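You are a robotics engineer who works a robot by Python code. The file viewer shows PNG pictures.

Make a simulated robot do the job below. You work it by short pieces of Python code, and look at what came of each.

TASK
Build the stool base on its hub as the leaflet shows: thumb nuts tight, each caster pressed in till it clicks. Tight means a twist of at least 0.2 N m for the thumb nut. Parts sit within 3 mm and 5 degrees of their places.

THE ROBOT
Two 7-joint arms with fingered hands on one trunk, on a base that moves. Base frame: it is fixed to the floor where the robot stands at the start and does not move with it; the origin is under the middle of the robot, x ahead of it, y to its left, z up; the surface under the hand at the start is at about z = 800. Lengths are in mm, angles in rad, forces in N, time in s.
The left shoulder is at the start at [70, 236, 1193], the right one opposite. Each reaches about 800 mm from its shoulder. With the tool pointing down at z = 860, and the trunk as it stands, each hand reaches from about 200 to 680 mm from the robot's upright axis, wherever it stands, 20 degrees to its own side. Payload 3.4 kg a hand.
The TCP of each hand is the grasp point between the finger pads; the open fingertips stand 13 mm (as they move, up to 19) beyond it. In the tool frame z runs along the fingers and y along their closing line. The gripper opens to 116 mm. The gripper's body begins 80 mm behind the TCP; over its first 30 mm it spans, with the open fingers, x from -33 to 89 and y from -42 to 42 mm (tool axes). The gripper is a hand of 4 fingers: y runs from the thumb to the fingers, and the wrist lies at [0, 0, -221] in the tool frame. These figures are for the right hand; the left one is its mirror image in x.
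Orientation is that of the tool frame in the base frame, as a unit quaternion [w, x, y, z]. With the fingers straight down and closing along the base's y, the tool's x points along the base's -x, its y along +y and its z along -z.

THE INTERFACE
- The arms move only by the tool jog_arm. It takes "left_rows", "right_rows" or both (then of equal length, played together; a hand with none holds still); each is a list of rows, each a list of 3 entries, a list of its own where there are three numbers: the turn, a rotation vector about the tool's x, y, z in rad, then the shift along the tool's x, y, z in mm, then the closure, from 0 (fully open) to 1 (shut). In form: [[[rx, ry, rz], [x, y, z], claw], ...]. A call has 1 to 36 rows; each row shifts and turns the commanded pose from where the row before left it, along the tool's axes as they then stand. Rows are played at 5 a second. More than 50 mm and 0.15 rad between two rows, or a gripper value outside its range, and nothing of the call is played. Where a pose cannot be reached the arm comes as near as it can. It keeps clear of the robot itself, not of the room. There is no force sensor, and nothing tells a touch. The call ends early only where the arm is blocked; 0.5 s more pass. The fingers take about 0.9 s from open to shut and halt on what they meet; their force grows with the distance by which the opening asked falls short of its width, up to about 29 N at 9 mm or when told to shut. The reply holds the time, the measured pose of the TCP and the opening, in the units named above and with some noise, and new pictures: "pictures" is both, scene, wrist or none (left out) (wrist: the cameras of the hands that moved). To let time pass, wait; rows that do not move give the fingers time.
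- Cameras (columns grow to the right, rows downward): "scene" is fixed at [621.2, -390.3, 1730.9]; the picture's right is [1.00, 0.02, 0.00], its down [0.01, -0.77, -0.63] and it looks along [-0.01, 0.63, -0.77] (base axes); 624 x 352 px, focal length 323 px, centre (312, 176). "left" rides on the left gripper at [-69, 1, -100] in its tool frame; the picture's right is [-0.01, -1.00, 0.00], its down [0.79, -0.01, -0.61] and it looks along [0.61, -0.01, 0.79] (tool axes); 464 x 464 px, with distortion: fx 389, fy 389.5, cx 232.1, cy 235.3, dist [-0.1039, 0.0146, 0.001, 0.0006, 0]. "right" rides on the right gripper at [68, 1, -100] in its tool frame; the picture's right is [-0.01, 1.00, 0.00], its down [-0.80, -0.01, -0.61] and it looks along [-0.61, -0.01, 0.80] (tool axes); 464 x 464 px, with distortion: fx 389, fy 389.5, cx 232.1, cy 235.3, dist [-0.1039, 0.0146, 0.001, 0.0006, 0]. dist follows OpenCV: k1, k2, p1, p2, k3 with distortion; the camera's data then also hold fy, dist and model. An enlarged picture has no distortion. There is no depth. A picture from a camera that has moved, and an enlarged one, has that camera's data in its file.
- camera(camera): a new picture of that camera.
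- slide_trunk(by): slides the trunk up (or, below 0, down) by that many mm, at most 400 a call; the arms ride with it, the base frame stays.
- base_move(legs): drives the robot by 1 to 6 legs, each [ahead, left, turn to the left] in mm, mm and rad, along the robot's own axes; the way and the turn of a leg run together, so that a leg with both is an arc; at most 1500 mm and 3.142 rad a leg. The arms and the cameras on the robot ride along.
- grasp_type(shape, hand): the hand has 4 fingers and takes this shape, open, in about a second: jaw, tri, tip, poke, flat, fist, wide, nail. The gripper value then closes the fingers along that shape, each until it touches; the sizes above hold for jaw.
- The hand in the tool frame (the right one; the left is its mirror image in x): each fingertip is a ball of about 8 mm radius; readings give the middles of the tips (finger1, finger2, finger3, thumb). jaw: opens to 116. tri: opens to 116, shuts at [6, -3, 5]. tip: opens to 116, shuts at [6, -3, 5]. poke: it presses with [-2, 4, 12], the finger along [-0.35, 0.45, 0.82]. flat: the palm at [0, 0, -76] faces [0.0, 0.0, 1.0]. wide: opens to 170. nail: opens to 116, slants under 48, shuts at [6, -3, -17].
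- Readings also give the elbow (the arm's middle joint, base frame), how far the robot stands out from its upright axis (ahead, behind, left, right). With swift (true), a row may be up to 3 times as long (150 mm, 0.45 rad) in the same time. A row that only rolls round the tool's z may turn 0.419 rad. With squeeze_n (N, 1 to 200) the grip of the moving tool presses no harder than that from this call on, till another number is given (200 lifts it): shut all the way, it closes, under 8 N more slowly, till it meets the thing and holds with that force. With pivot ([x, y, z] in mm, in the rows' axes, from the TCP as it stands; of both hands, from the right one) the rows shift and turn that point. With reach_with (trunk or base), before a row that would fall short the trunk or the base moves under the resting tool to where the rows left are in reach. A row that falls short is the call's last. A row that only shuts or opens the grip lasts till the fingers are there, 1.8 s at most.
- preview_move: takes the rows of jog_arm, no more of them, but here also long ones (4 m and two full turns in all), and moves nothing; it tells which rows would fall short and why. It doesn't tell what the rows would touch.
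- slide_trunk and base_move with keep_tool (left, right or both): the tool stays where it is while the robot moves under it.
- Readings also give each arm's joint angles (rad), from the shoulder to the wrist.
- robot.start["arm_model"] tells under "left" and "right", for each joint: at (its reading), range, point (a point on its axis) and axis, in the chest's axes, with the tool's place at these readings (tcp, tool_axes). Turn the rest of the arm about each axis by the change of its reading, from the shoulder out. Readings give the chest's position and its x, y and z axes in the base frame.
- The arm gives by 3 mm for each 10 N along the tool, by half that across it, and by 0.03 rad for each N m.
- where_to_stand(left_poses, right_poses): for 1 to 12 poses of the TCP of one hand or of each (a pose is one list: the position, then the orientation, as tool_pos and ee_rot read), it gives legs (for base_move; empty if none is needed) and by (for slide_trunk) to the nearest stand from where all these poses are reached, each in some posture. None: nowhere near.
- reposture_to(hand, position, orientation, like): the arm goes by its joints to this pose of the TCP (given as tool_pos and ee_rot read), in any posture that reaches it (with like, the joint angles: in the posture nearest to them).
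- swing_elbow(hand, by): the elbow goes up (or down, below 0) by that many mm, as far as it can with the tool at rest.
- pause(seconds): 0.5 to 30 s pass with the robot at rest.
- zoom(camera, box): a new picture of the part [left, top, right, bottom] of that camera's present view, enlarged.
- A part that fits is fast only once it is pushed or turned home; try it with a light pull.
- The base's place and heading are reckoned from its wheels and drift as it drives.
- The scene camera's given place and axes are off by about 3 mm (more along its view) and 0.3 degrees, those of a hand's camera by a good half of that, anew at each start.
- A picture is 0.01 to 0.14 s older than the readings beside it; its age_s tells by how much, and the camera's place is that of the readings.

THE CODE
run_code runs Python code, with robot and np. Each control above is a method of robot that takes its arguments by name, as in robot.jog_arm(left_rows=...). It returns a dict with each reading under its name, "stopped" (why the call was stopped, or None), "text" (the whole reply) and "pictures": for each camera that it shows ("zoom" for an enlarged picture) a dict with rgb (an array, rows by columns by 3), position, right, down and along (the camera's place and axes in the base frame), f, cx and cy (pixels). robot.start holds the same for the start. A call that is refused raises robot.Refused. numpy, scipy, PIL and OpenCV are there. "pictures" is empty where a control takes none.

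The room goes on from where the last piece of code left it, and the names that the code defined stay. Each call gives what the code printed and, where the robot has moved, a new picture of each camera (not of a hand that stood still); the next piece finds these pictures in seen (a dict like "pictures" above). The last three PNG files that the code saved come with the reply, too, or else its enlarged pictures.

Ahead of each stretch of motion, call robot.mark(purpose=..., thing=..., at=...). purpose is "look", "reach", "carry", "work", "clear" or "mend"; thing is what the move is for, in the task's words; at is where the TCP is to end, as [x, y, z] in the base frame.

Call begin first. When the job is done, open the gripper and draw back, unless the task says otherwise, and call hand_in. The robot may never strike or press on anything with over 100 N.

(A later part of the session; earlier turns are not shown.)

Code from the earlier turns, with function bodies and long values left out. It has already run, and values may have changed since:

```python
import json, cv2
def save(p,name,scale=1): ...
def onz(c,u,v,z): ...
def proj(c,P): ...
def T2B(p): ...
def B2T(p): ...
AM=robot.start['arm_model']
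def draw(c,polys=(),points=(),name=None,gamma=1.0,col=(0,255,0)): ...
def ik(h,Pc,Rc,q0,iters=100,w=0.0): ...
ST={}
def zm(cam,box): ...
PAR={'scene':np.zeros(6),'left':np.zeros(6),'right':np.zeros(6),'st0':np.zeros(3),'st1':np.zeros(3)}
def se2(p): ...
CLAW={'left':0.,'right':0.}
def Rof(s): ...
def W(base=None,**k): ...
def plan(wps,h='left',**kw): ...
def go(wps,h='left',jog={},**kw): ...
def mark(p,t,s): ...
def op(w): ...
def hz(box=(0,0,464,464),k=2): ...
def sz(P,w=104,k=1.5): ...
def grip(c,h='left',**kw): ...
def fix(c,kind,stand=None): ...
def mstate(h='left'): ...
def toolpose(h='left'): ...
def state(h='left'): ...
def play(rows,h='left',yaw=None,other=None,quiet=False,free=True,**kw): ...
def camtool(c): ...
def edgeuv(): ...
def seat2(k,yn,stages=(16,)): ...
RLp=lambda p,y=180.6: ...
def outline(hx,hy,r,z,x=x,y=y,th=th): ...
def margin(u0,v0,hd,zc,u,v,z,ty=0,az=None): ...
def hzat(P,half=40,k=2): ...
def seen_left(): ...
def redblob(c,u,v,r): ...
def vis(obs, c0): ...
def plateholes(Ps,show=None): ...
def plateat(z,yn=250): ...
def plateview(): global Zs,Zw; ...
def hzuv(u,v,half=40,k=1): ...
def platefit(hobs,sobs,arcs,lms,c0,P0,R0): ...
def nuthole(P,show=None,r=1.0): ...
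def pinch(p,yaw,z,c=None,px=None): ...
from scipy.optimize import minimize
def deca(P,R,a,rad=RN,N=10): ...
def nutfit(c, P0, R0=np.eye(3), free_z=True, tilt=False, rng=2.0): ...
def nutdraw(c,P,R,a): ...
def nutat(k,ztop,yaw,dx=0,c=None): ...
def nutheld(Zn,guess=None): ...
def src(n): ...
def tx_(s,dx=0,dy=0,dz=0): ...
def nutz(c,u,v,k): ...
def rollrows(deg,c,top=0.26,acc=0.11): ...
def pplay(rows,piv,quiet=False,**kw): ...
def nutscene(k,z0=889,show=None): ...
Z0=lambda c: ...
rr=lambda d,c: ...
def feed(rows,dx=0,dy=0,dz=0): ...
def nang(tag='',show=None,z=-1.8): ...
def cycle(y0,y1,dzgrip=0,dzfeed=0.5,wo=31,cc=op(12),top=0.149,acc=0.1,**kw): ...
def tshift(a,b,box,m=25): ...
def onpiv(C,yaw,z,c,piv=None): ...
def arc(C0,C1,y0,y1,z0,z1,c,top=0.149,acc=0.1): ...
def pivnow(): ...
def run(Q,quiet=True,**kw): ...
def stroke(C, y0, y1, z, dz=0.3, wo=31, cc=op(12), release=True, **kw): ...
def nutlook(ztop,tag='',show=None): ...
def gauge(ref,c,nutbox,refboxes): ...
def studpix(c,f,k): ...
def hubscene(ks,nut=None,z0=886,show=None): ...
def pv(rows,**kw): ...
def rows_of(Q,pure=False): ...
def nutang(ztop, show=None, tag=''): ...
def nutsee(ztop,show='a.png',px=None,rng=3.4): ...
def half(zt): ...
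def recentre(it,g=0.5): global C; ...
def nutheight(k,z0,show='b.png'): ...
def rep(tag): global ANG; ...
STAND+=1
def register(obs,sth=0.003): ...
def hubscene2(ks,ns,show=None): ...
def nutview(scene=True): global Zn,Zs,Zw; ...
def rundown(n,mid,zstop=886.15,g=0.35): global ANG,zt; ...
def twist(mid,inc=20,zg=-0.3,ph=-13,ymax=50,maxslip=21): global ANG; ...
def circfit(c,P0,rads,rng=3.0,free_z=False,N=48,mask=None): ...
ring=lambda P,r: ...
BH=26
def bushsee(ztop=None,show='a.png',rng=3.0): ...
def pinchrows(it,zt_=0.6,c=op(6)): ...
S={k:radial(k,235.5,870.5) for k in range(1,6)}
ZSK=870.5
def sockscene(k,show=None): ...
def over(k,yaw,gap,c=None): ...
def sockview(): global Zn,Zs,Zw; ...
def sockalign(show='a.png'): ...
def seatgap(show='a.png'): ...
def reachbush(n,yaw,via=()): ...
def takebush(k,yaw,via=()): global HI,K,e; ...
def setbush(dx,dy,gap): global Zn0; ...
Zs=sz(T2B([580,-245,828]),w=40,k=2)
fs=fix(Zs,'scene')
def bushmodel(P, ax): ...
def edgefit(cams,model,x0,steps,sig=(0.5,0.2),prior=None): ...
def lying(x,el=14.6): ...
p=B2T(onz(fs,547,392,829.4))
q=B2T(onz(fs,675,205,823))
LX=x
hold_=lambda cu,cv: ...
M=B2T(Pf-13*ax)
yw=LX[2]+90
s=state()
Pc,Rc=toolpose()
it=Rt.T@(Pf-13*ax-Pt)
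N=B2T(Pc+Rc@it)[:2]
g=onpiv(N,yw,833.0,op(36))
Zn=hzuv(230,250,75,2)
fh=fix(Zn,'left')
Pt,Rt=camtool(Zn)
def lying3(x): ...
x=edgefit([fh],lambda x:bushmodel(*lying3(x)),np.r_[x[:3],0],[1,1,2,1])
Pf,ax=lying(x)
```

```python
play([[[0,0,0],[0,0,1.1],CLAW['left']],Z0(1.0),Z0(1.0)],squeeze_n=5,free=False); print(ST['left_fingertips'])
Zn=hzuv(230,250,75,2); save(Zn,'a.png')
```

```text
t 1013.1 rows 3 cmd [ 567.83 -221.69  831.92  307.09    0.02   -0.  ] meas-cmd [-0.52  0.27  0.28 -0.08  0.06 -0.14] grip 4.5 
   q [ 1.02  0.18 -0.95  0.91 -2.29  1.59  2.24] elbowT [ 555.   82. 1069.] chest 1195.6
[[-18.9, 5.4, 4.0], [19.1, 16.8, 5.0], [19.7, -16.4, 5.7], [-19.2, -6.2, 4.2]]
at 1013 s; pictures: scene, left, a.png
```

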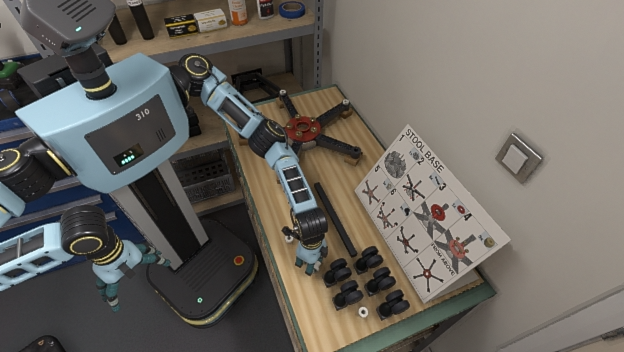

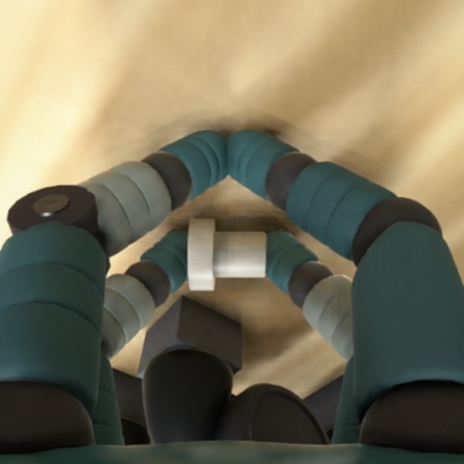

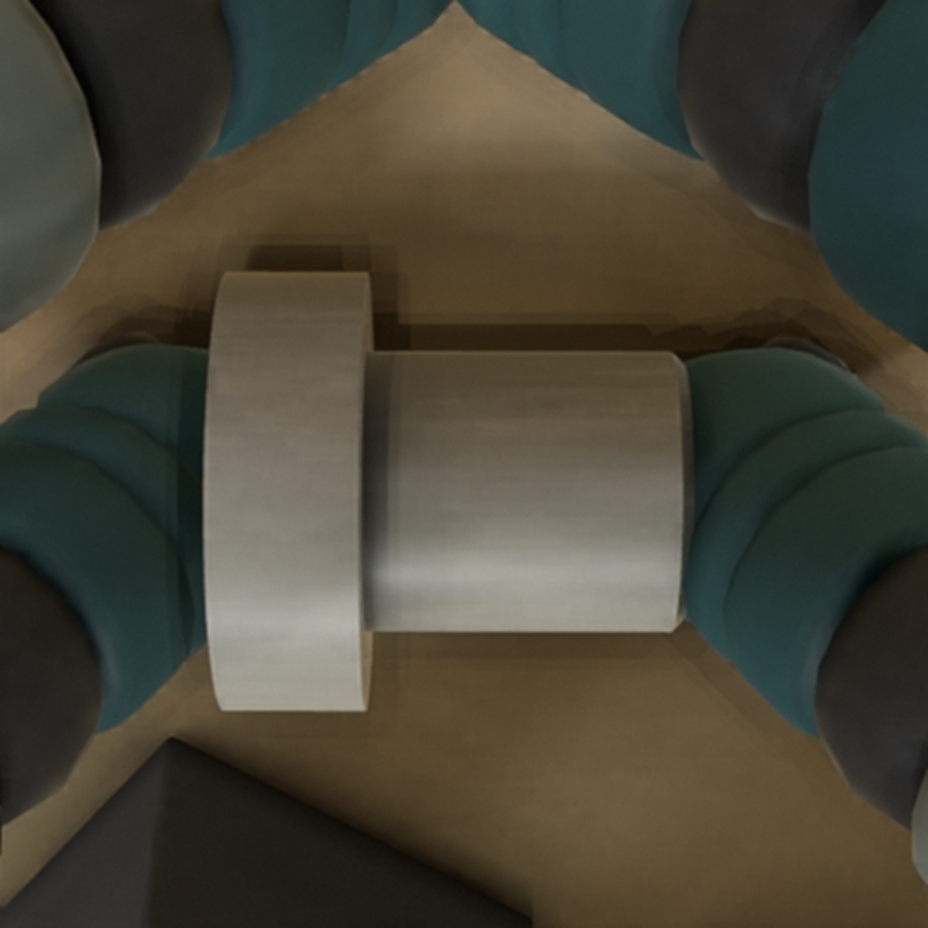

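```python
import inspect
print(np.round(state(),1), np.round(mstate(),1))
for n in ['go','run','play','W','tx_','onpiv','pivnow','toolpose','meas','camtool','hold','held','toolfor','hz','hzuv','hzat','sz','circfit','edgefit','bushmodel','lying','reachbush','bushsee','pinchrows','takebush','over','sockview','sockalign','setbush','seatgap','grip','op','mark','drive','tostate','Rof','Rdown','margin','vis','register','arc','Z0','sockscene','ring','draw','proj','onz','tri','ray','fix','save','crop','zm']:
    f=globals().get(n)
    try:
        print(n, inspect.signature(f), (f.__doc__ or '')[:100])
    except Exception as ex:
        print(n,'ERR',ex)
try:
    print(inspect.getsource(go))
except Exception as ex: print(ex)
```

```text
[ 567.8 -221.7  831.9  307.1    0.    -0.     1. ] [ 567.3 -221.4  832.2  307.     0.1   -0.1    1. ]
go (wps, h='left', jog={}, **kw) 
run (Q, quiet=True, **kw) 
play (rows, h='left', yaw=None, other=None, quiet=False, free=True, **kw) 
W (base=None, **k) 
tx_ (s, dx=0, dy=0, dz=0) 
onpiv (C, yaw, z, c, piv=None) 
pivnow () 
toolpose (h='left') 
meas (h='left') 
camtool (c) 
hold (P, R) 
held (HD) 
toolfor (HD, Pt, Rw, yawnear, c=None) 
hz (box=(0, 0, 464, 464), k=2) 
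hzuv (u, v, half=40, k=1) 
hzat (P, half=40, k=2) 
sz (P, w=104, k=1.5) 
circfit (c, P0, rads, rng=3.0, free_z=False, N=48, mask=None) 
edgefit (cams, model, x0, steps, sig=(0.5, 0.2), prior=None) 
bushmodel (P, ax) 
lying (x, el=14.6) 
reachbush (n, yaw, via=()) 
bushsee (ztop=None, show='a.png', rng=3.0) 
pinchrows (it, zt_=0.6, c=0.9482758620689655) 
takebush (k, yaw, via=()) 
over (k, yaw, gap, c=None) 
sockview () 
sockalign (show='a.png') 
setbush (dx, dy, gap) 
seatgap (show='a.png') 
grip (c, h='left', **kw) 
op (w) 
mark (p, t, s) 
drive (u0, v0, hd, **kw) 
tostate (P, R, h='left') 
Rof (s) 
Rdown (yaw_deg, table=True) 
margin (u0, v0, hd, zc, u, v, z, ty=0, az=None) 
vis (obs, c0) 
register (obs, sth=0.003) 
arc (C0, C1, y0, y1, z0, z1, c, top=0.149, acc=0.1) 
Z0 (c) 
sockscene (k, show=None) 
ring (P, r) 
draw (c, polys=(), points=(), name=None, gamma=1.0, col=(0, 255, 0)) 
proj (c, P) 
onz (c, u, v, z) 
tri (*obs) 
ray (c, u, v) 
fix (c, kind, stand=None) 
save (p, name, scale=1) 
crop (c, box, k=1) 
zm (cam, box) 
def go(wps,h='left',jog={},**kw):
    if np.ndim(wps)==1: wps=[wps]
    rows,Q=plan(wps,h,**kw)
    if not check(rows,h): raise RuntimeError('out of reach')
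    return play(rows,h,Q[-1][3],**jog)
at 1013 s; pictures: none, as the robot has not moved
```

```python
c=hz(k=2); save(c,'a.png')
c2=zm('scene',[0,0,624,352]); save(c2,'b.png',2)
```

```text
at 1013 s; pictures: a.png, b.png
```

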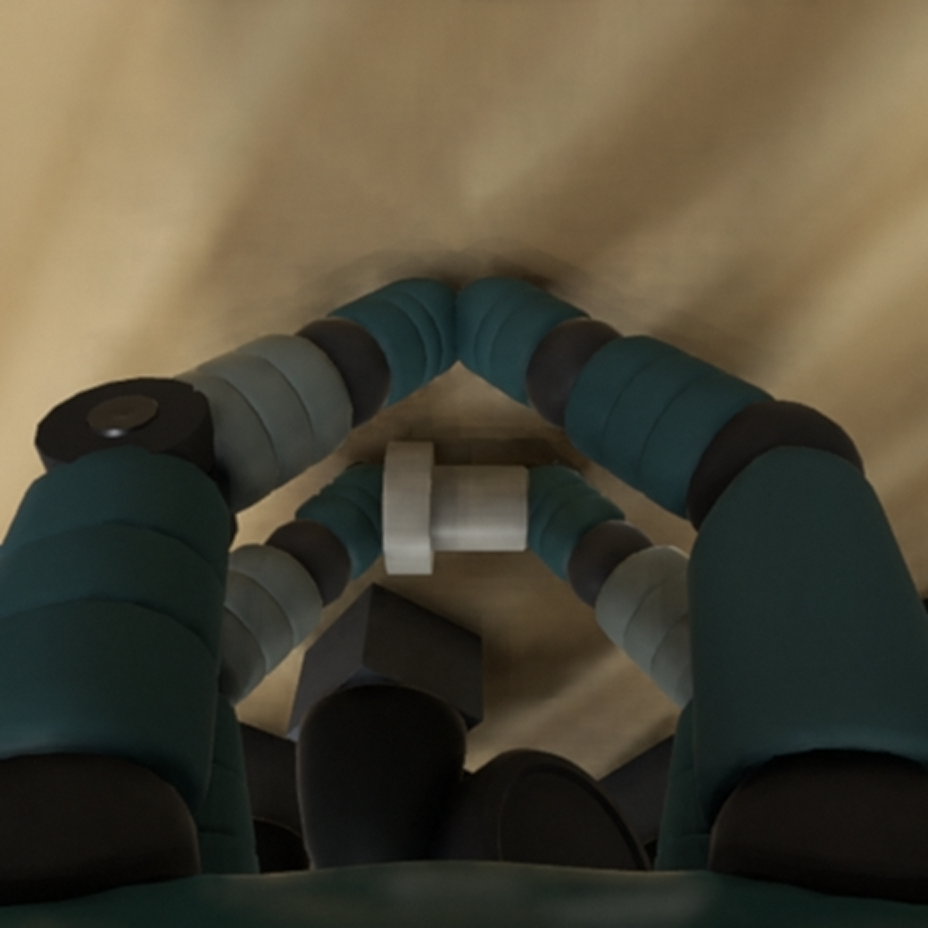

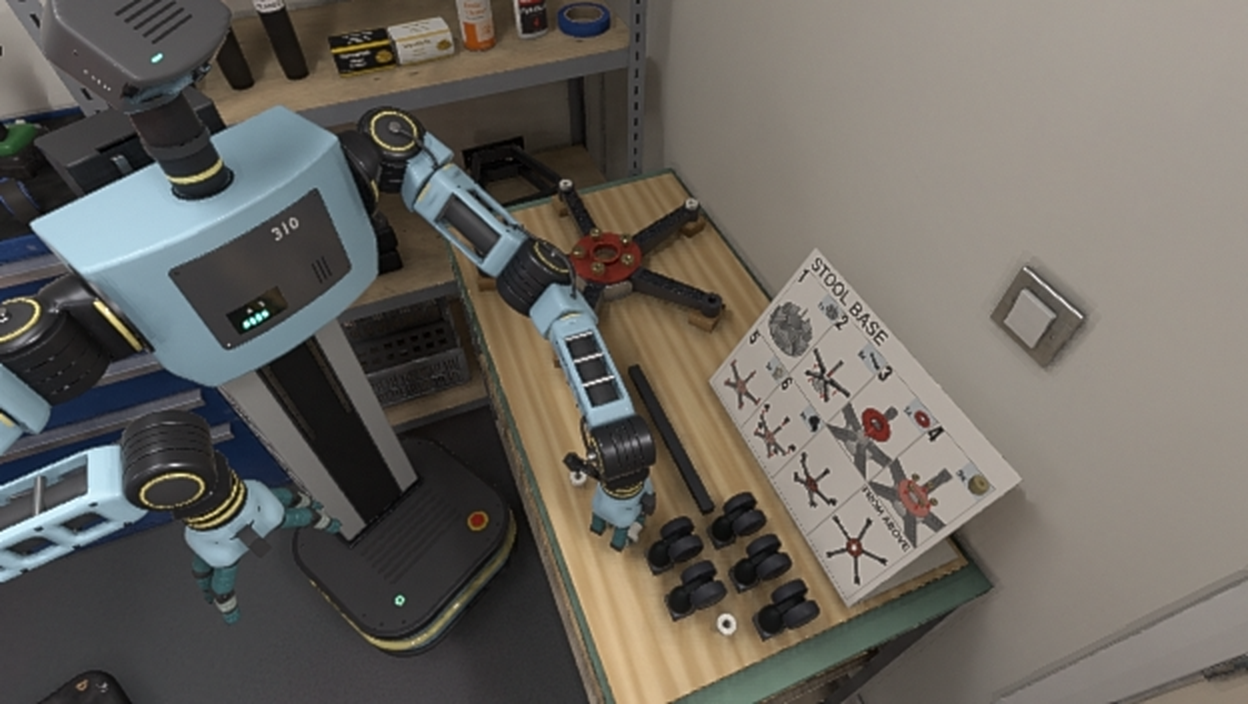

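```python
def chest():
    R,t=se2(PAR['st%d'%STAND]); ks=[k for k in ST if 'chest' in k]; return ks
print(chest(), [ (k,ST[k]) for k in chest()])
print(np.array(AM['left']['range']))
print(ST['left_joint angles'])
```

```text
['chest position', 'chest axes'] [('chest position', [72.7, 268.2, 1195.6]), ('chest axes', [[0.7983, -0.6023, -0.0028], [0.6023, 0.7983, 0.0007], [0.0018, -0.0023, 1.0]])]
[[-1.15  2.97]
 [-0.4   2.57]
 [-2.57  2.57]
 [ 0.03  2.51]
 [-2.86  2.86]
 [-2.01  2.01]
 [-3.    3.  ]]
[1.023, 0.183, -0.949, 0.913, -2.293, 1.592, 2.243]
at 1013 s; pictures: none, as the robot has not moved
```

```python
def chestpose():
    R,t=se2(PAR['st%d'%STAND]); return R@np.array(ST['chest position'])+t, R@np.array(ST['chest axes']).T
def trace(states,q0=None,verbose=True,w=0.02):
    o,Rb=chestpose(); q=np.array(ST['left_joint angles'] if q0 is None else q0); out=[]
    for s in states:
        q,e,pts=ik('left',Rb.T@(T2B(s[:3])-o),Rb.T@Rof(s),q,w=w,iters=40)
        out.append((q,e))
        if verbose: print(np.round(s[:6]),'q',q.round(2),'err %.1f'%e,'elbow',B2T(o+Rb@pts[3]).round(),'wrist',B2T(o+Rb@pts[5]).round())
    return q
print(B2T(Rof([0,0,0,180,0,75])[:,0]),B2T(Rof([0,0,0,180,0,-75])[:,0]),B2T(Rof([0,0,0,180,0,-75])[:,2]))
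a=onpiv([615,-150],177,833,1); b=onpiv([615,-150],267,833,1)
q=trace([state(),W(a,yaw=240),a,W(b,yaw=220),b])
for yw in (150,170,190,210):
    e_=np.array([885,106,915,yw,0,-75.4,1]); print(yw)
    trace([b+(e_-b)*t for t in (0.25,0.5,0.75,1)],q)
```

```text
[-0.26  0.    0.97] [-0.26  0.   -0.97] [ 0.97 -0.   -0.26]
[ 568. -222.  832.  307.    0.   -0.] q [ 1.27  0.28 -1.52  0.92 -1.78  1.37  2.35] err 0.0 elbow [ 578.   76. 1118.] wrist [ 568. -222. 1053.]
[ 634. -151.  833.  240.    0.    0.] q [ 1.31  0.61 -1.6   1.23 -1.71  1.32  1.16] err 0.0 elbow [ 640.  144. 1133.] wrist [ 634. -151. 1054.]
[ 634. -151.  833.  177.    0.    0.] q [ 1.33  0.61 -1.64  1.23 -1.69  1.31  0.07] err 0.0 elbow [ 640.  143. 1137.] wrist [ 634. -151. 1054.]
[ 616. -131.  833.  220.    0.    0.] q [ 1.31  0.69 -1.63  1.39 -1.73  1.31  0.91] err 0.0 elbow [ 650.  161. 1136.] wrist [ 616. -131. 1054.]
[ 616. -131.  833.  267.    0.    0.] q [ 1.29  0.69 -1.61  1.39 -1.75  1.33  1.73] err 0.0 elbow [ 649.  162. 1133.] wrist [ 616. -131. 1054.]
150
[683. -72. 854. 238.   0. -19.] q [ 1.47  0.68 -1.84  1.32 -1.7   1.53  1.16] err 0.0 elbow [ 652.  155. 1165.] wrist [ 645. -132. 1063.]
[750. -13. 874. 208.   0. -38.] q [ 1.55  0.84 -2.    1.6  -2.06  1.6   0.84] err 0.0 elbow [ 670.  195. 1181.] wrist [ 632.  -77. 1049.]
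[818.  47. 894. 179.   0. -57.] q [ 1.67  1.2  -2.29  1.97 -2.73  1.47  0.64] err 0.0 elbow [ 682.  295. 1190.] wrist [ 633.   49. 1017.]
[885. 106. 915. 150.   0. -75.] q [ 0.09  1.79 -0.97  2.17 -2.86  1.13  0.89] err 310.7 elbow [ 650.  402. 1233.] wrist [653. 206. 999.]
170
[683. -72. 854. 243.   0. -19.] q [ 1.47  0.67 -1.85  1.28 -1.67  1.53  1.22] err 0.0 elbow [ 651.  152. 1165.] wrist [ 650. -135. 1063.]
[750. -13. 874. 218.   0. -38.] q [ 1.57  0.77 -2.03  1.47 -1.94  1.63  0.93] err 0.0 elbow [ 663.  176. 1183.] wrist [ 645.  -97. 1049.]
[818.  47. 894. 194.   0. -57.] q [ 1.55  1.06 -2.12  1.81 -2.54  1.64  0.74] err 0.0 elbow [ 681.  256. 1179.] wrist [ 639.    1. 1016.]
[885. 106. 915. 170.   0. -75.] q [ 1.68  1.49 -2.44  2.04 -2.86  1.43  0.63] err 202.5 elbow [ 664.  375. 1179.] wrist [651. 143. 982.]
190
[683. -72. 854. 248.   0. -19.] q [ 1.47  0.66 -1.85  1.25 -1.64  1.54  1.28] err 0.0 elbow [ 649.  149. 1165.] wrist [ 656. -138. 1063.]
[750. -13. 874. 228.   0. -38.] q [ 1.57  0.7  -2.04  1.34 -1.83  1.66  1.01] err 0.0 elbow [ 656.  160. 1182.] wrist [ 661. -114. 1049.]
[818.  47. 894. 209.   0. -57.] q [ 1.57  0.9  -2.14  1.6  -2.29  1.72  0.86] err 0.0 elbow [ 675.  212. 1181.] wrist [ 657.  -44. 1016.]
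[885. 106. 915. 190.   0. -75.] q [ 1.7   1.16 -2.53  1.79 -2.86  1.7   0.82] err 66.2 elbow [ 682.  290. 1189.] wrist [679.  88. 961.]
210
[683. -72. 854. 253.   0. -19.] q [ 1.47  0.65 -1.85  1.22 -1.61  1.54  1.34] err 0.0 elbow [ 648.  147. 1165.] wrist [ 662. -140. 1063.]
[750. -13. 874. 238.   0. -38.] q [ 1.56  0.64 -2.06  1.19 -1.71  1.68  1.07] err 0.0 elbow [ 649.  145. 1180.] wrist [ 680. -128. 1049.]
[818.  47. 894. 224.   0. -57.] q [ 1.58  0.74 -2.19  1.34 -2.04  1.76  0.94] err 0.0 elbow [ 662.  173. 1182.] wrist [ 685.  -82. 1016.]
[885. 106. 915. 210.   0. -75.] q [ 1.53  0.95 -2.26  1.5  -2.54  1.79  0.86] err 0.0 elbow [ 677.  228. 1171.] wrist [700.  -1. 971.]
at 1013 s; pictures: none, as the robot has not moved
```

```python
s=state(); C0=pivnow(); C1=np.array([615,-150.])
g=onpiv(C1,180,832.3,1.0); mark('mend','bushing',g)
wps=[W(s,dz=14),onpiv(C0+(C1-C0)*0.33,275,852,1.0),onpiv(C0+(C1-C0)*0.66,230,852,1.0),onpiv(C1,184,847,1.0),g]
go(wps,vmax=20,blend=10,acc=5,jog=dict(squeeze_n=5))
print(ST['left_fingertips'])
c=hzuv(230,245,80,2); save(c,'a.png')
```

```text
t 1017.3 rows 19 cmd [ 634.01 -149.87  832.26  180.02   -0.02   -0.04] meas-cmd [ 0.32  1.52 -0.66  0.08 -0.16 -0.23] grip 4.5 
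   q [ 1.03  0.57 -1.15  1.25 -2.03  1.53  0.07] elbowT [ 627.  155. 1082.] chest 1195.6
[[-18.9, 5.4, 4.0], [19.3, 16.3, 5.0], [19.1, -16.4, 5.2], [-19.2, -6.2, 4.2]]
at 1017 s; pictures: scene, left, a.png
```

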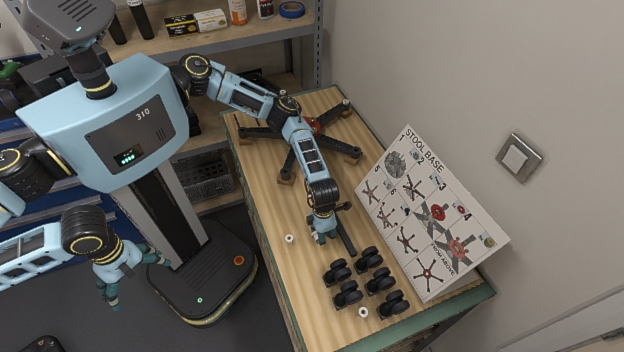

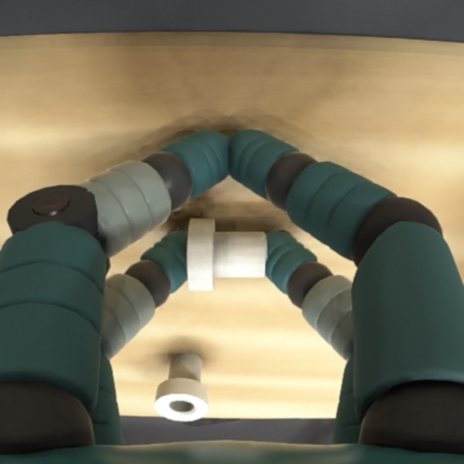

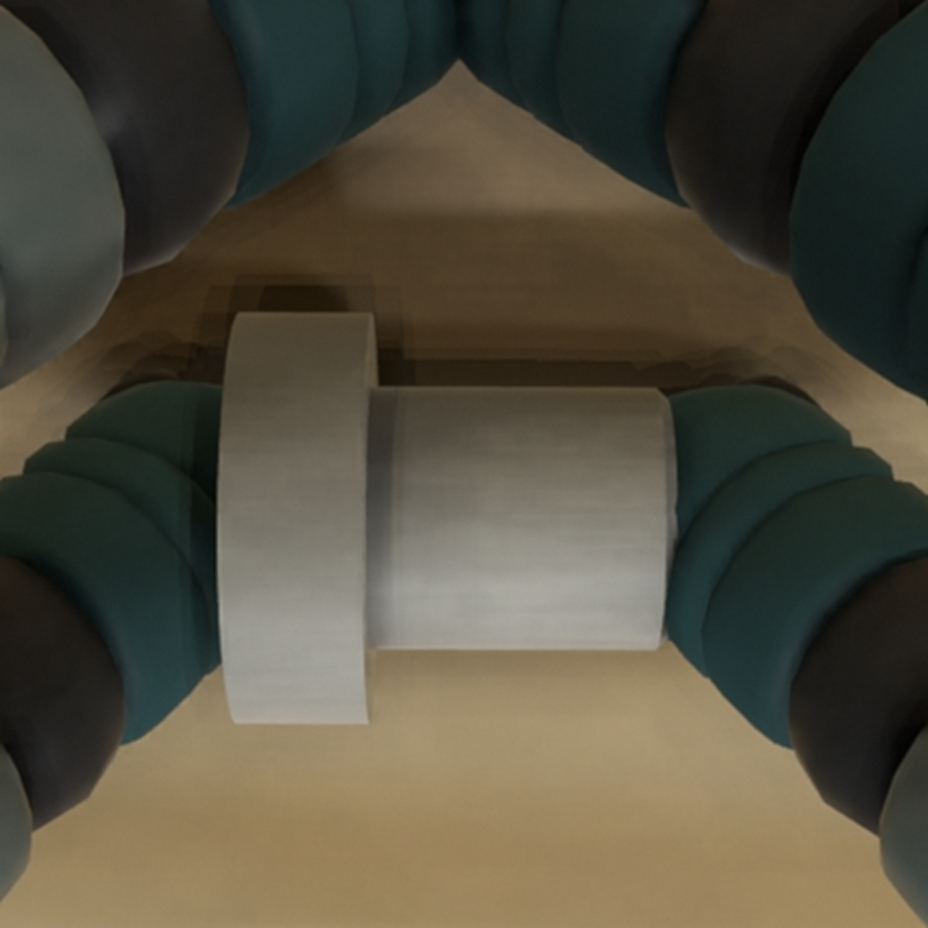

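```python
grip(op(44)); 
c=hzuv(230,245,80,2); f=fix(c,'left')
x=edgefit([f],lambda x:bushmodel(*lying(x)),[615,-137,90],[2,2,6]); print(x)
draw(f,polys=bushmodel(*lying(x)),name='a.png',gamma=0.7)
cs=sz(T2B([615,-150,828]),w=30,k=1.5); save(cs,'b.png')
```

```text
t 1018.2 rows 1 cmd [ 634.01 -149.87  832.26  180.02   -0.02   -0.04] meas-cmd [ 0.28  1.43 -0.56  0.22  0.04 -0.07] grip 44.4 
   q [ 1.03  0.57 -1.15  1.25 -2.03  1.52  0.07] elbowT [ 627.  155. 1082.] chest 1195.6
[ 615.67 -139.43   90.27]
at 1018 s; pictures: scene, left, a.png, b.png
```

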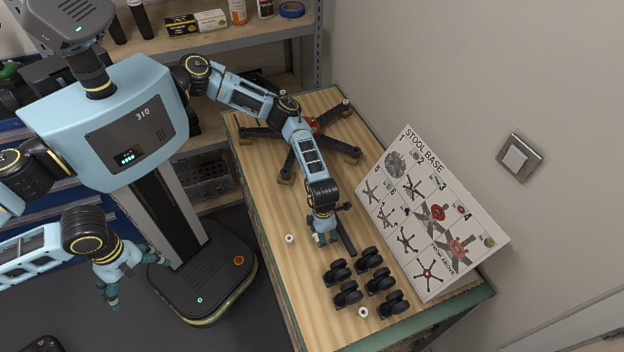

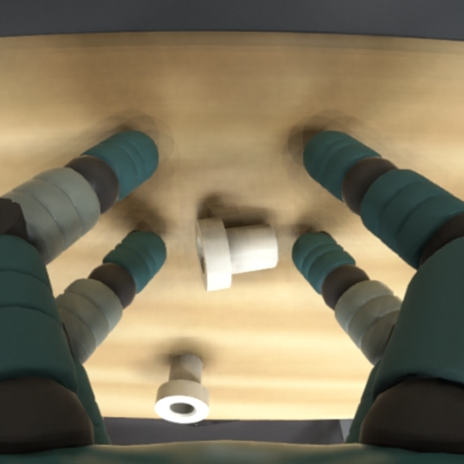

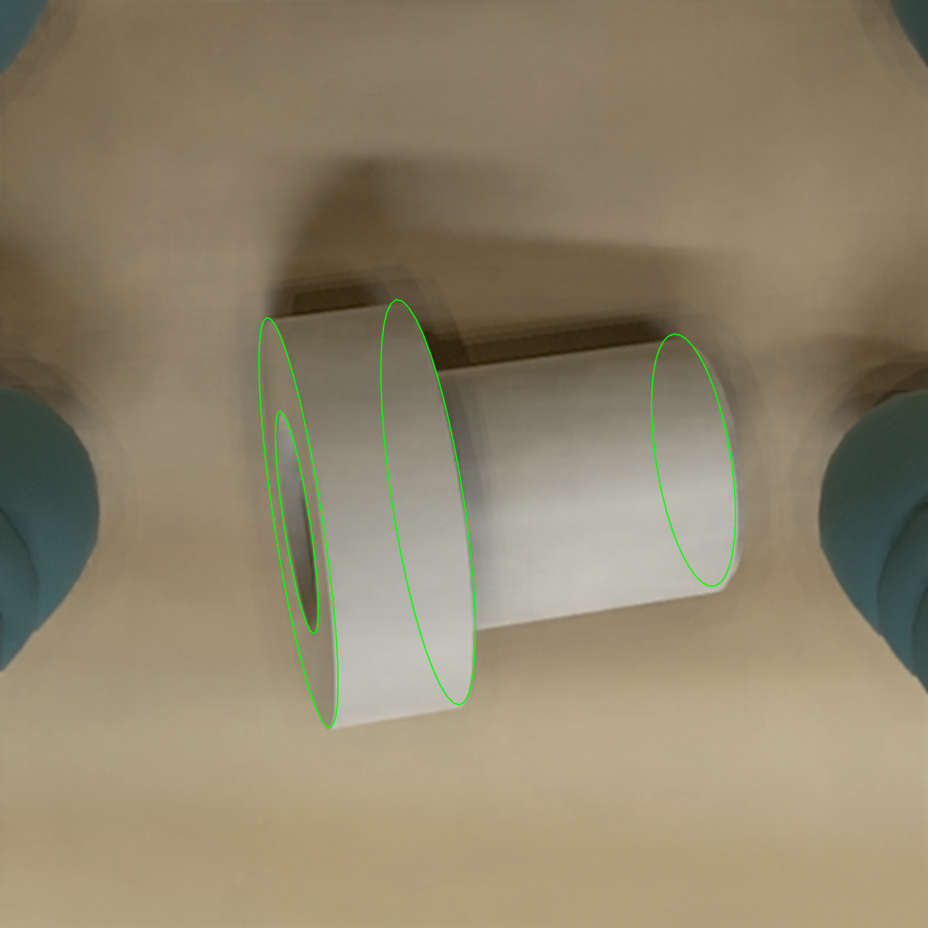

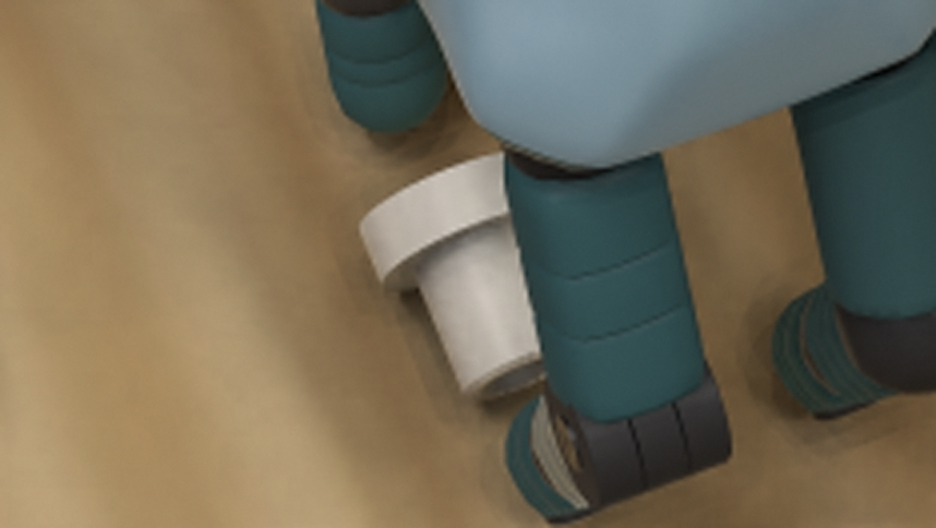

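```python
XL=x.copy(); P,ax=lying(XL); Cm=B2T(P-4*ax); print(Cm)
s=state(); C0=pivnow(); yw=XL[2]+180
g=onpiv(Cm[:2],yw,Cm[2]+5.0,op(35)); mark('mend','bushing',g)
Q=arc(C0,Cm[:2],s[3],yw,s[2],g[2],op(44)); n=len(Q)
for i,q_ in enumerate(Q):
    t=(i+1)/n; q_[2]+=4*np.sin(np.pi*t)
    if t>0.75: q_[6]=op(44-9*(t-0.75)/0.25)
run(Q,quiet=False)
c=hzuv(230,245,80,2); f=fix(c,'left')
x=edgefit([f],lambda x:bushmodel(*lying(x)),XL,[1.5,1.5,4]); print(x)
P,ax=lying(x); Pt,Rt=camtool(c); print('flange mid in tool',Rt.T@(P-4*ax-Pt),'axis',Rt.T@ax)
draw(f,polys=bushmodel(*lying(x)),points=[Pt+Rt@np.array(t_) for t_ in ST['left_fingertips']],name='a.png',gamma=0.7)
print(ST['left_fingertips'])
cs=sz(T2B([615,-150,828]),w=30,k=1.5); draw(fix(cs,'scene'),polys=bushmodel(*lying(x)),name='b.png')
```

```text
[ 615.69 -143.3   828.4 ]
t 1021.2 rows 12 cmd [ 615.46 -124.27  833.37  270.26   -0.02   -0.01] meas-cmd [-0.38 -0.12 -0.67  0.17  0.24  0.14] grip 35.4 
   q [ 0.86  0.61 -0.96  1.44 -2.16  1.63  1.69] elbowT [ 623.  183. 1052.] chest 1193.8
[ 616.14 -138.02   90.43]
flange mid in tool [17.34  1.01  5.45] axis [-0.97 -0.   -0.25]
[[-18.5, 25.0, 4.0], [18.6, 25.0, 4.4], [19.3, -25.4, 4.2], [-18.5, -25.1, 4.3]]
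at 1021 s; pictures: scene, left, a.png, b.png
```

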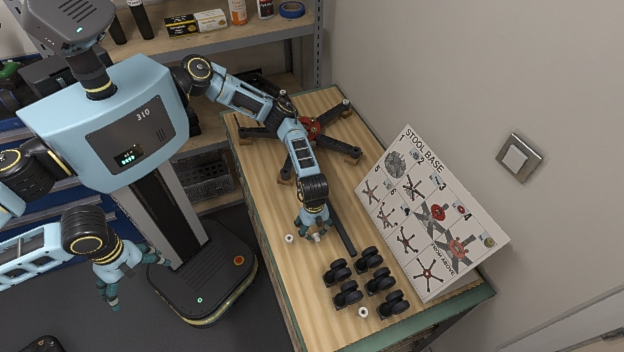

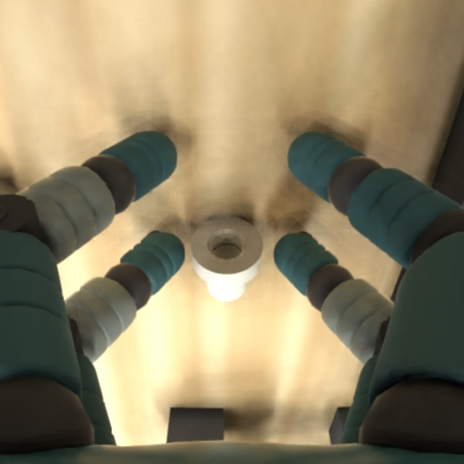

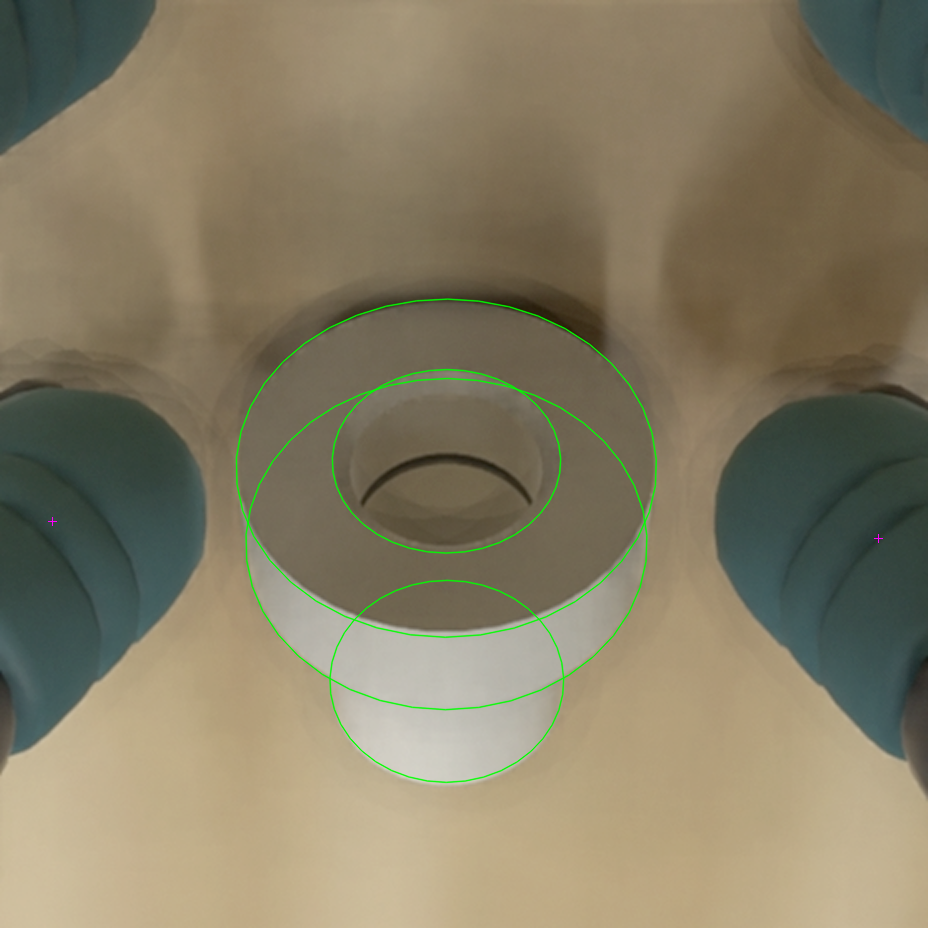

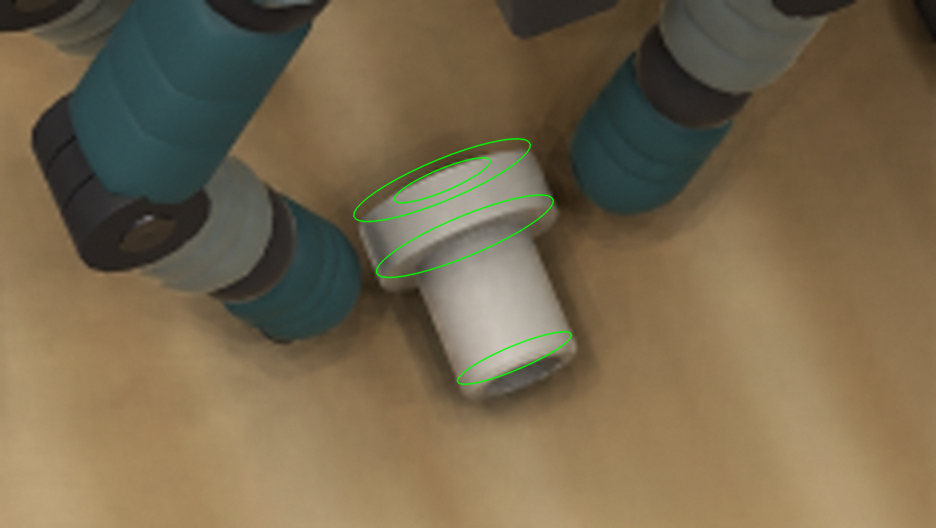

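```python
def inhand(c,x0,steps=(0.7,0.7,0.7,2,2),show=None):
    # x: flange face centre in tool axes, elevation about y, heading about z
    f=fix(c,'left'); Pt,Rt=camtool(c)
    def pa(x):
        e,a=np.radians(x[3]),np.radians(x[4]); return np.array(x[:3]),np.array([-np.cos(e)*np.cos(a),np.cos(e)*np.sin(a),-np.sin(e)])
    def M(x):
        p,a=pa(x); return bushmodel(Pt+Rt@p,Rt@a)
    x=edgefit([f],M,x0,list(steps),sig=(0.4,0.15,0.1))
    if show: draw(f,polys=M(x),name=show,gamma=0.7)
    p,a=pa(x); print('face',p.round(2),'mid',(p-4*a).round(2),'el,az',x[3:].round(1)); return x,p,a
c=hzuv(230,255,50,2)
for x0 in ([13.5,1,4.4,14.6,0],[14.9,1,6.1,14.6,0],[12.5,1,3.2,14.6,0]):
    xi,p,a=inhand(c,x0,show='a.png')
```

```text
face [13.81  1.01  4.93] mid [17.7   1.    5.88] el,az [13.7  0.1]
face [13.87  1.01  5.  ] mid [17.75  1.    5.94] el,az [13.7  0.1]
face [13.79  1.01  4.91] mid [17.68  1.    5.86] el,az [13.7  0.1]
at 1021 s; pictures: a.png
```

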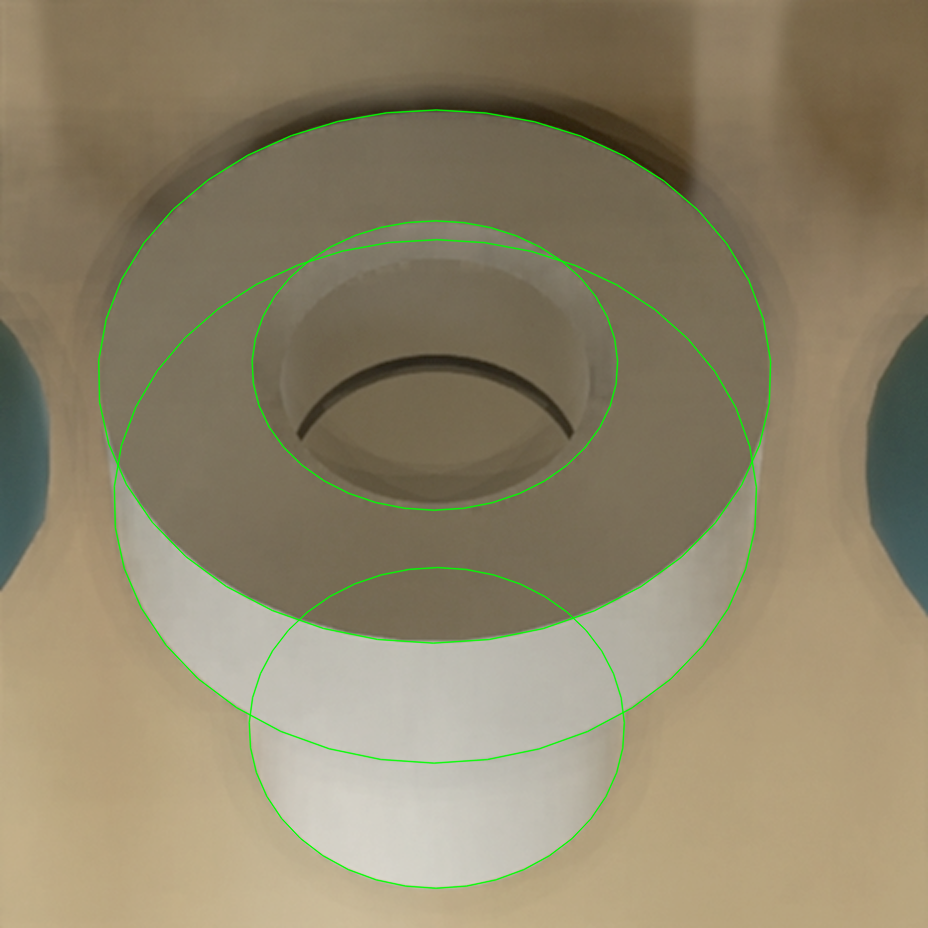

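```python
play([[[0,0,0],[-1.3,1.0,0.8],CLAW['left']],Z0(CLAW['left']),Z0(1.0),Z0(1.0)],squeeze_n=5)
print(ST['left_fingertips'])
c=hzuv(230,255,50,2); xi,p,a=inhand(c,[15,0,4,14,0],show='a.png')
```

```text
t 1024.5 rows 4 cmd [ 614.44 -123.    832.58  270.25   -0.01   -0.01] meas-cmd [ 0.64 -0.62 -0.38  0.08  0.23  0.14] grip 4.2 
   q [ 0.86  0.61 -0.96  1.45 -2.16  1.63  1.7 ] elbowT [ 625.  181. 1051.] chest 1193.8
[[-19.4, 7.6, 3.5], [19.4, 18.0, 3.6], [19.6, -17.6, 3.6], [-19.2, -3.4, 4.2]]
face [15.49  0.71  3.74] mid [19.36  0.66  4.75] el,az [14.5  0.8]
at 1025 s; pictures: scene, left, a.png
```

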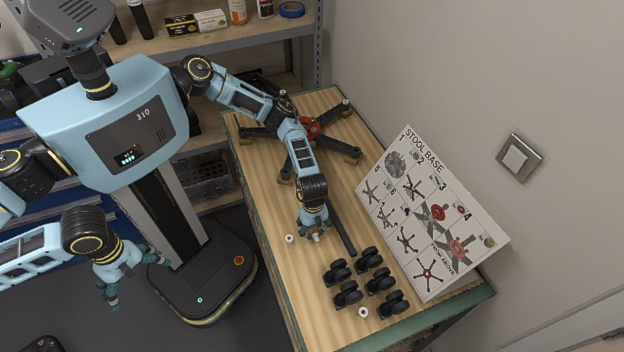

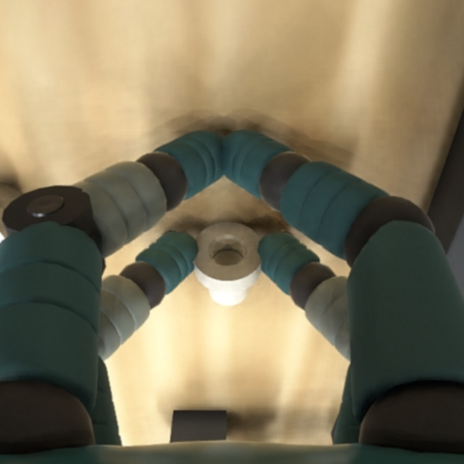

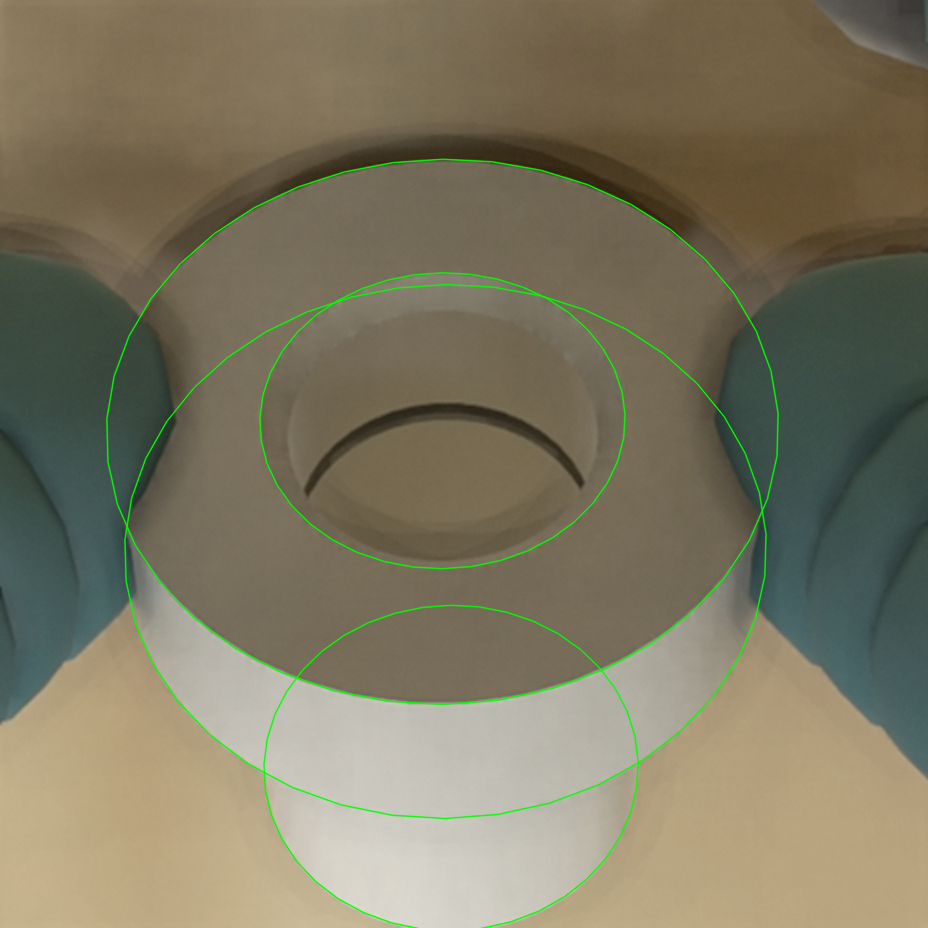

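```python
def tiltover(k,yaw,gap,xi,c=1.0):
    s=np.array([0,0,0,yaw,-xi[4]*np.cos(np.radians(xi[3])),-(90-xi[3]),c]); R=Rof(s)
    s[:3]=np.array([S[k][0],S[k][1],ZSK+gap+BH])-B2T(R@np.array(xi[:3])); return s
print(ZSK)
s=state(); K=2
for yw in (200,212,225):
    s1=tiltover(2,yw,7,xi); print(s1, Rof(s1)@a)
    wps=[W(s,dz=14),W(s,u=640,v=-85,z=885,yaw=262,ty=-15),W(s,u=745,v=35,z=938,yaw=(yw+262)/2-3,ty=-50),W(s1,dz=14,du=-8,dv=-4),s1]
    rows,Q=plan(wps,vmax=30,blend=25,acc=6); print(len(rows),robot.preview_move(left_rows=rows[:36])['text'])
    trace(Q[3::4].tolist()+[Q[-1]] if isinstance(Q,np.ndarray) else Q[3::4]+[Q[-1]],w=0.0)
```

```text
870.5
[881.58 105.   919.42 200.    -0.81 -75.47   1.  ] [-0. -0.  1.]
18 every row is in reach
left fingertips at the last pose, as now bent (base frame): [[772.0, 452.0, 936.0], [758.0, 453.0, 900.0], [781.0, 428.0, 899.0], [780.0, 443.0, 936.0]]
[ 624. -109.  861.  267.   -0.   -6.] q [ 0.93  0.61 -0.96  1.42 -2.1   1.77  1.62] err 0.0 elbow [ 627.  174. 1066.] wrist [ 623. -131. 1081.]
[683. -36. 907. 248.  -0. -29.] q [ 1.22  0.7  -1.34  1.36 -1.97  2.01  1.27] err 1.4 elbow [ 649.  167. 1123.] wrist [ 643. -137. 1100.]
[757.  41. 937. 225.  -0. -52.] q [ 1.52  0.86 -1.88  1.6  -2.09  2.01  0.99] err 3.0 elbow [ 671.  200. 1176.] wrist [ 635.  -84. 1072.]
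[855.  92. 934. 204.  -1. -72.] q [ 1.57  1.05 -2.18  1.72 -2.62  1.84  0.78] err 0.0 elbow [ 681.  254. 1178.] wrist [ 664.    5. 1003.]
[882. 105. 919. 200.  -1. -75.] q [ 1.54  1.07 -2.25  1.68 -2.74  1.75  0.79] err 0.0 elbow [ 681.  263. 1172.] wrist [681.  31. 975.]
[881.74 105.14 919.42 212.    -0.81 -75.47   1.  ] [-0. -0.  1.]
18 every row is in reach
left fingertips at the last pose, as now bent (base frame): [[769.0, 452.0, 936.0], [755.0, 450.0, 900.0], [784.0, 430.0, 899.0], [779.0, 445.0, 936.0]]
[ 624. -109.  860.  267.   -0.   -5.] q [ 0.93  0.61 -0.96  1.42 -2.1   1.76  1.62] err 0.0 elbow [ 627.  174. 1065.] wrist [ 623. -130. 1081.]
[684. -35. 907. 250.  -0. -30.] q [ 1.23  0.69 -1.35  1.33 -1.95  2.01  1.3 ] err 1.5 elbow [ 649.  166. 1125.] wrist [ 647. -138. 1100.]
[760.  42. 937. 231.  -0. -53.] q [ 1.55  0.81 -1.93  1.5  -2.    2.01  1.04] err 2.7 elbow [ 667.  188. 1181.] wrist [ 650.  -96. 1071.]
[856.  92. 934. 215.  -1. -72.] q [ 1.58  0.92 -2.2   1.53 -2.41  1.89  0.84] err 0.0 elbow [ 676.  219. 1179.] wrist [ 684.  -29. 1002.]
[882. 105. 919. 212.  -1. -75.] q [ 1.54  0.93 -2.25  1.48 -2.5   1.81  0.84] err 0.0 elbow [ 676.  223. 1171.] wrist [700.  -9. 975.]
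[881.86 105.32 919.42 225.    -0.81 -75.47   1.  ] [-0. -0.  1.]
18 every row is in reach
left fingertips at the last pose, as now bent (base frame): [[767.0, 452.0, 936.0], [754.0, 447.0, 900.0], [786.0, 434.0, 899.0], [778.0, 447.0, 936.0]]
[ 624. -109.  860.  267.   -0.   -5.] q [ 0.93  0.61 -0.96  1.42 -2.1   1.76  1.62] err 0.0 elbow [ 627.  174. 1065.] wrist [ 623. -130. 1081.]
[684. -35. 907. 253.  -0. -30.] q [ 1.24  0.69 -1.35  1.31 -1.93  2.01  1.33] err 1.6 elbow [ 648.  164. 1126.] wrist [ 652. -140. 1100.]
[760.  43. 937. 239.  -0. -53.] q [ 1.58  0.76 -1.97  1.38 -1.89  2.01  1.09] err 2.4 elbow [ 662.  174. 1184.] wrist [ 669. -109. 1071.]
[856.  92. 934. 227.  -1. -72.] q [ 1.56  0.78 -2.21  1.29 -2.21  1.92  0.87] err 0.0 elbow [ 665.  185. 1174.] wrist [ 714.  -63. 1002.]
[882. 105. 919. 225.  -1. -75.] q [ 1.51  0.77 -2.25  1.21 -2.27  1.85  0.85] err 0.0 elbow [ 664.  184. 1163.] wrist [731. -47. 975.]
at 1025 s; pictures: scene
```

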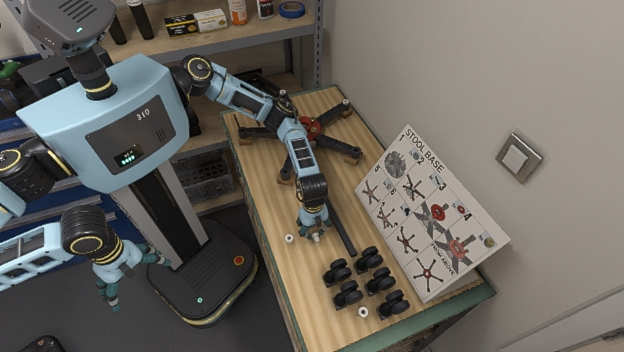

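```python
s=state(); K=2; s1=tiltover(2,210,7,xi)
wps=[W(s,dz=14),W(s,u=640,v=-85,z=878,yaw=255,ty=-7),W(s,u=755,v=40,z=915,yaw=222,ty=-40),W(s1,dz=13,du=-10,dv=-5,dty=3),s1]
rows,Q=plan(wps,vmax=28,blend=25,acc=6); Q=np.array(Q); trace(list(Q[3::3])+[Q[-1]],w=0.0)
print([np.round(q_[:3]+B2T(Rof(q_)@(p-26*a))) for q_ in Q[-8:]])
mark('carry','bushing',W(s1,dz=-16))
go(wps,vmax=28,blend=25,acc=6)
print(ST['left_fingertips'])
Zn=hzuv(230,275,75,2); xi2,p2,a2=inhand(Zn,xi)
f=fix(Zn,'left'); Pt,Rt=camtool(Zn); print('axis world',Rt@a2)
draw(f,polys=[ring(T2B(S[K]),19.25),ring(T2B(S[K]),9.1)]+bushmodel(Pt+Rt@p2,Rt@a2),name='a.png',gamma=0.7)
Zs=sz(T2B(S[K]+[0,0,18]),k=2,w=45); draw(fix(Zs,'scene'),name='b.png',gamma=0.7)
```

```text
[ 625. -107.  859.  264.   -0.   -3.] q [ 0.9   0.66 -0.95  1.48 -2.1   1.72  1.57] err 0.0 elbow [ 632.  186. 1064.] wrist [ 624. -119. 1081.]
[670. -52. 888. 246.  -0. -16.] q [ 0.99  0.75 -1.03  1.5  -2.08  1.91  1.23] err 0.0 elbow [ 648.  198. 1088.] wrist [ 646. -107. 1101.]
[724.   6. 905. 231.  -0. -31.] q [ 1.06  0.88 -1.18  1.58 -2.19  2.01  0.95] err 0.8 elbow [ 663.  222. 1108.] wrist [ 652.  -83. 1095.]
[786.  56. 920. 219.  -0. -49.] q [ 1.13  1.   -1.4   1.67 -2.42  2.01  0.74] err 1.6 elbow [ 673.  250. 1127.] wrist [ 657.  -49. 1066.]
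[854.  91. 930. 212.  -1. -68.] q [ 1.15  1.06 -1.58  1.61 -2.73  1.96  0.61] err 0.0 elbow [ 674.  264. 1129.] wrist [ 681.  -18. 1014.]
[882. 105. 919. 210.  -1. -75.] q [ 1.12  1.04 -1.66  1.52 -2.86  1.9   0.63] err 0.0 elbow [ 672.  263. 1122.] wrist [697.  -3. 975.]
[882. 105. 919. 210.  -1. -75.] q [ 1.12  1.04 -1.66  1.52 -2.86  1.9   0.63] err 0.0 elbow [ 672.  263. 1122.] wrist [697.  -3. 975.]
[array([745.,  27., 881.]), array([770.,  44., 882.]), array([797.,  60., 884.]), array([825.,  75., 886.]), array([849.,  89., 888.]), array([867.,  98., 888.]), array([877., 104., 882.]), array([881., 106., 878.])]
t 1028.7 rows 18 cmd [881.93 105.06 919.53 209.97  -0.84 -75.46] meas-cmd [ 0.82  0.96  0.67 -0.33 -0.06  0.07] grip 4.2 
   q [ 1.45  0.99 -2.12  1.53 -2.62  1.84  0.79] elbowT [ 683.  241. 1160.] chest 1194.7
[[-19.4, 7.6, 3.5], [19.4, 18.0, 3.6], [19.6, -17.6, 3.6], [-19.2, -3.4, 4.2]]
face [15.52  0.73  3.64] mid [19.4   0.68  4.62] el,az [14.2  0.8]
axis world [0.01 0.01 1.  ]
at 1029 s; pictures: scene, left, a.png, b.png
```

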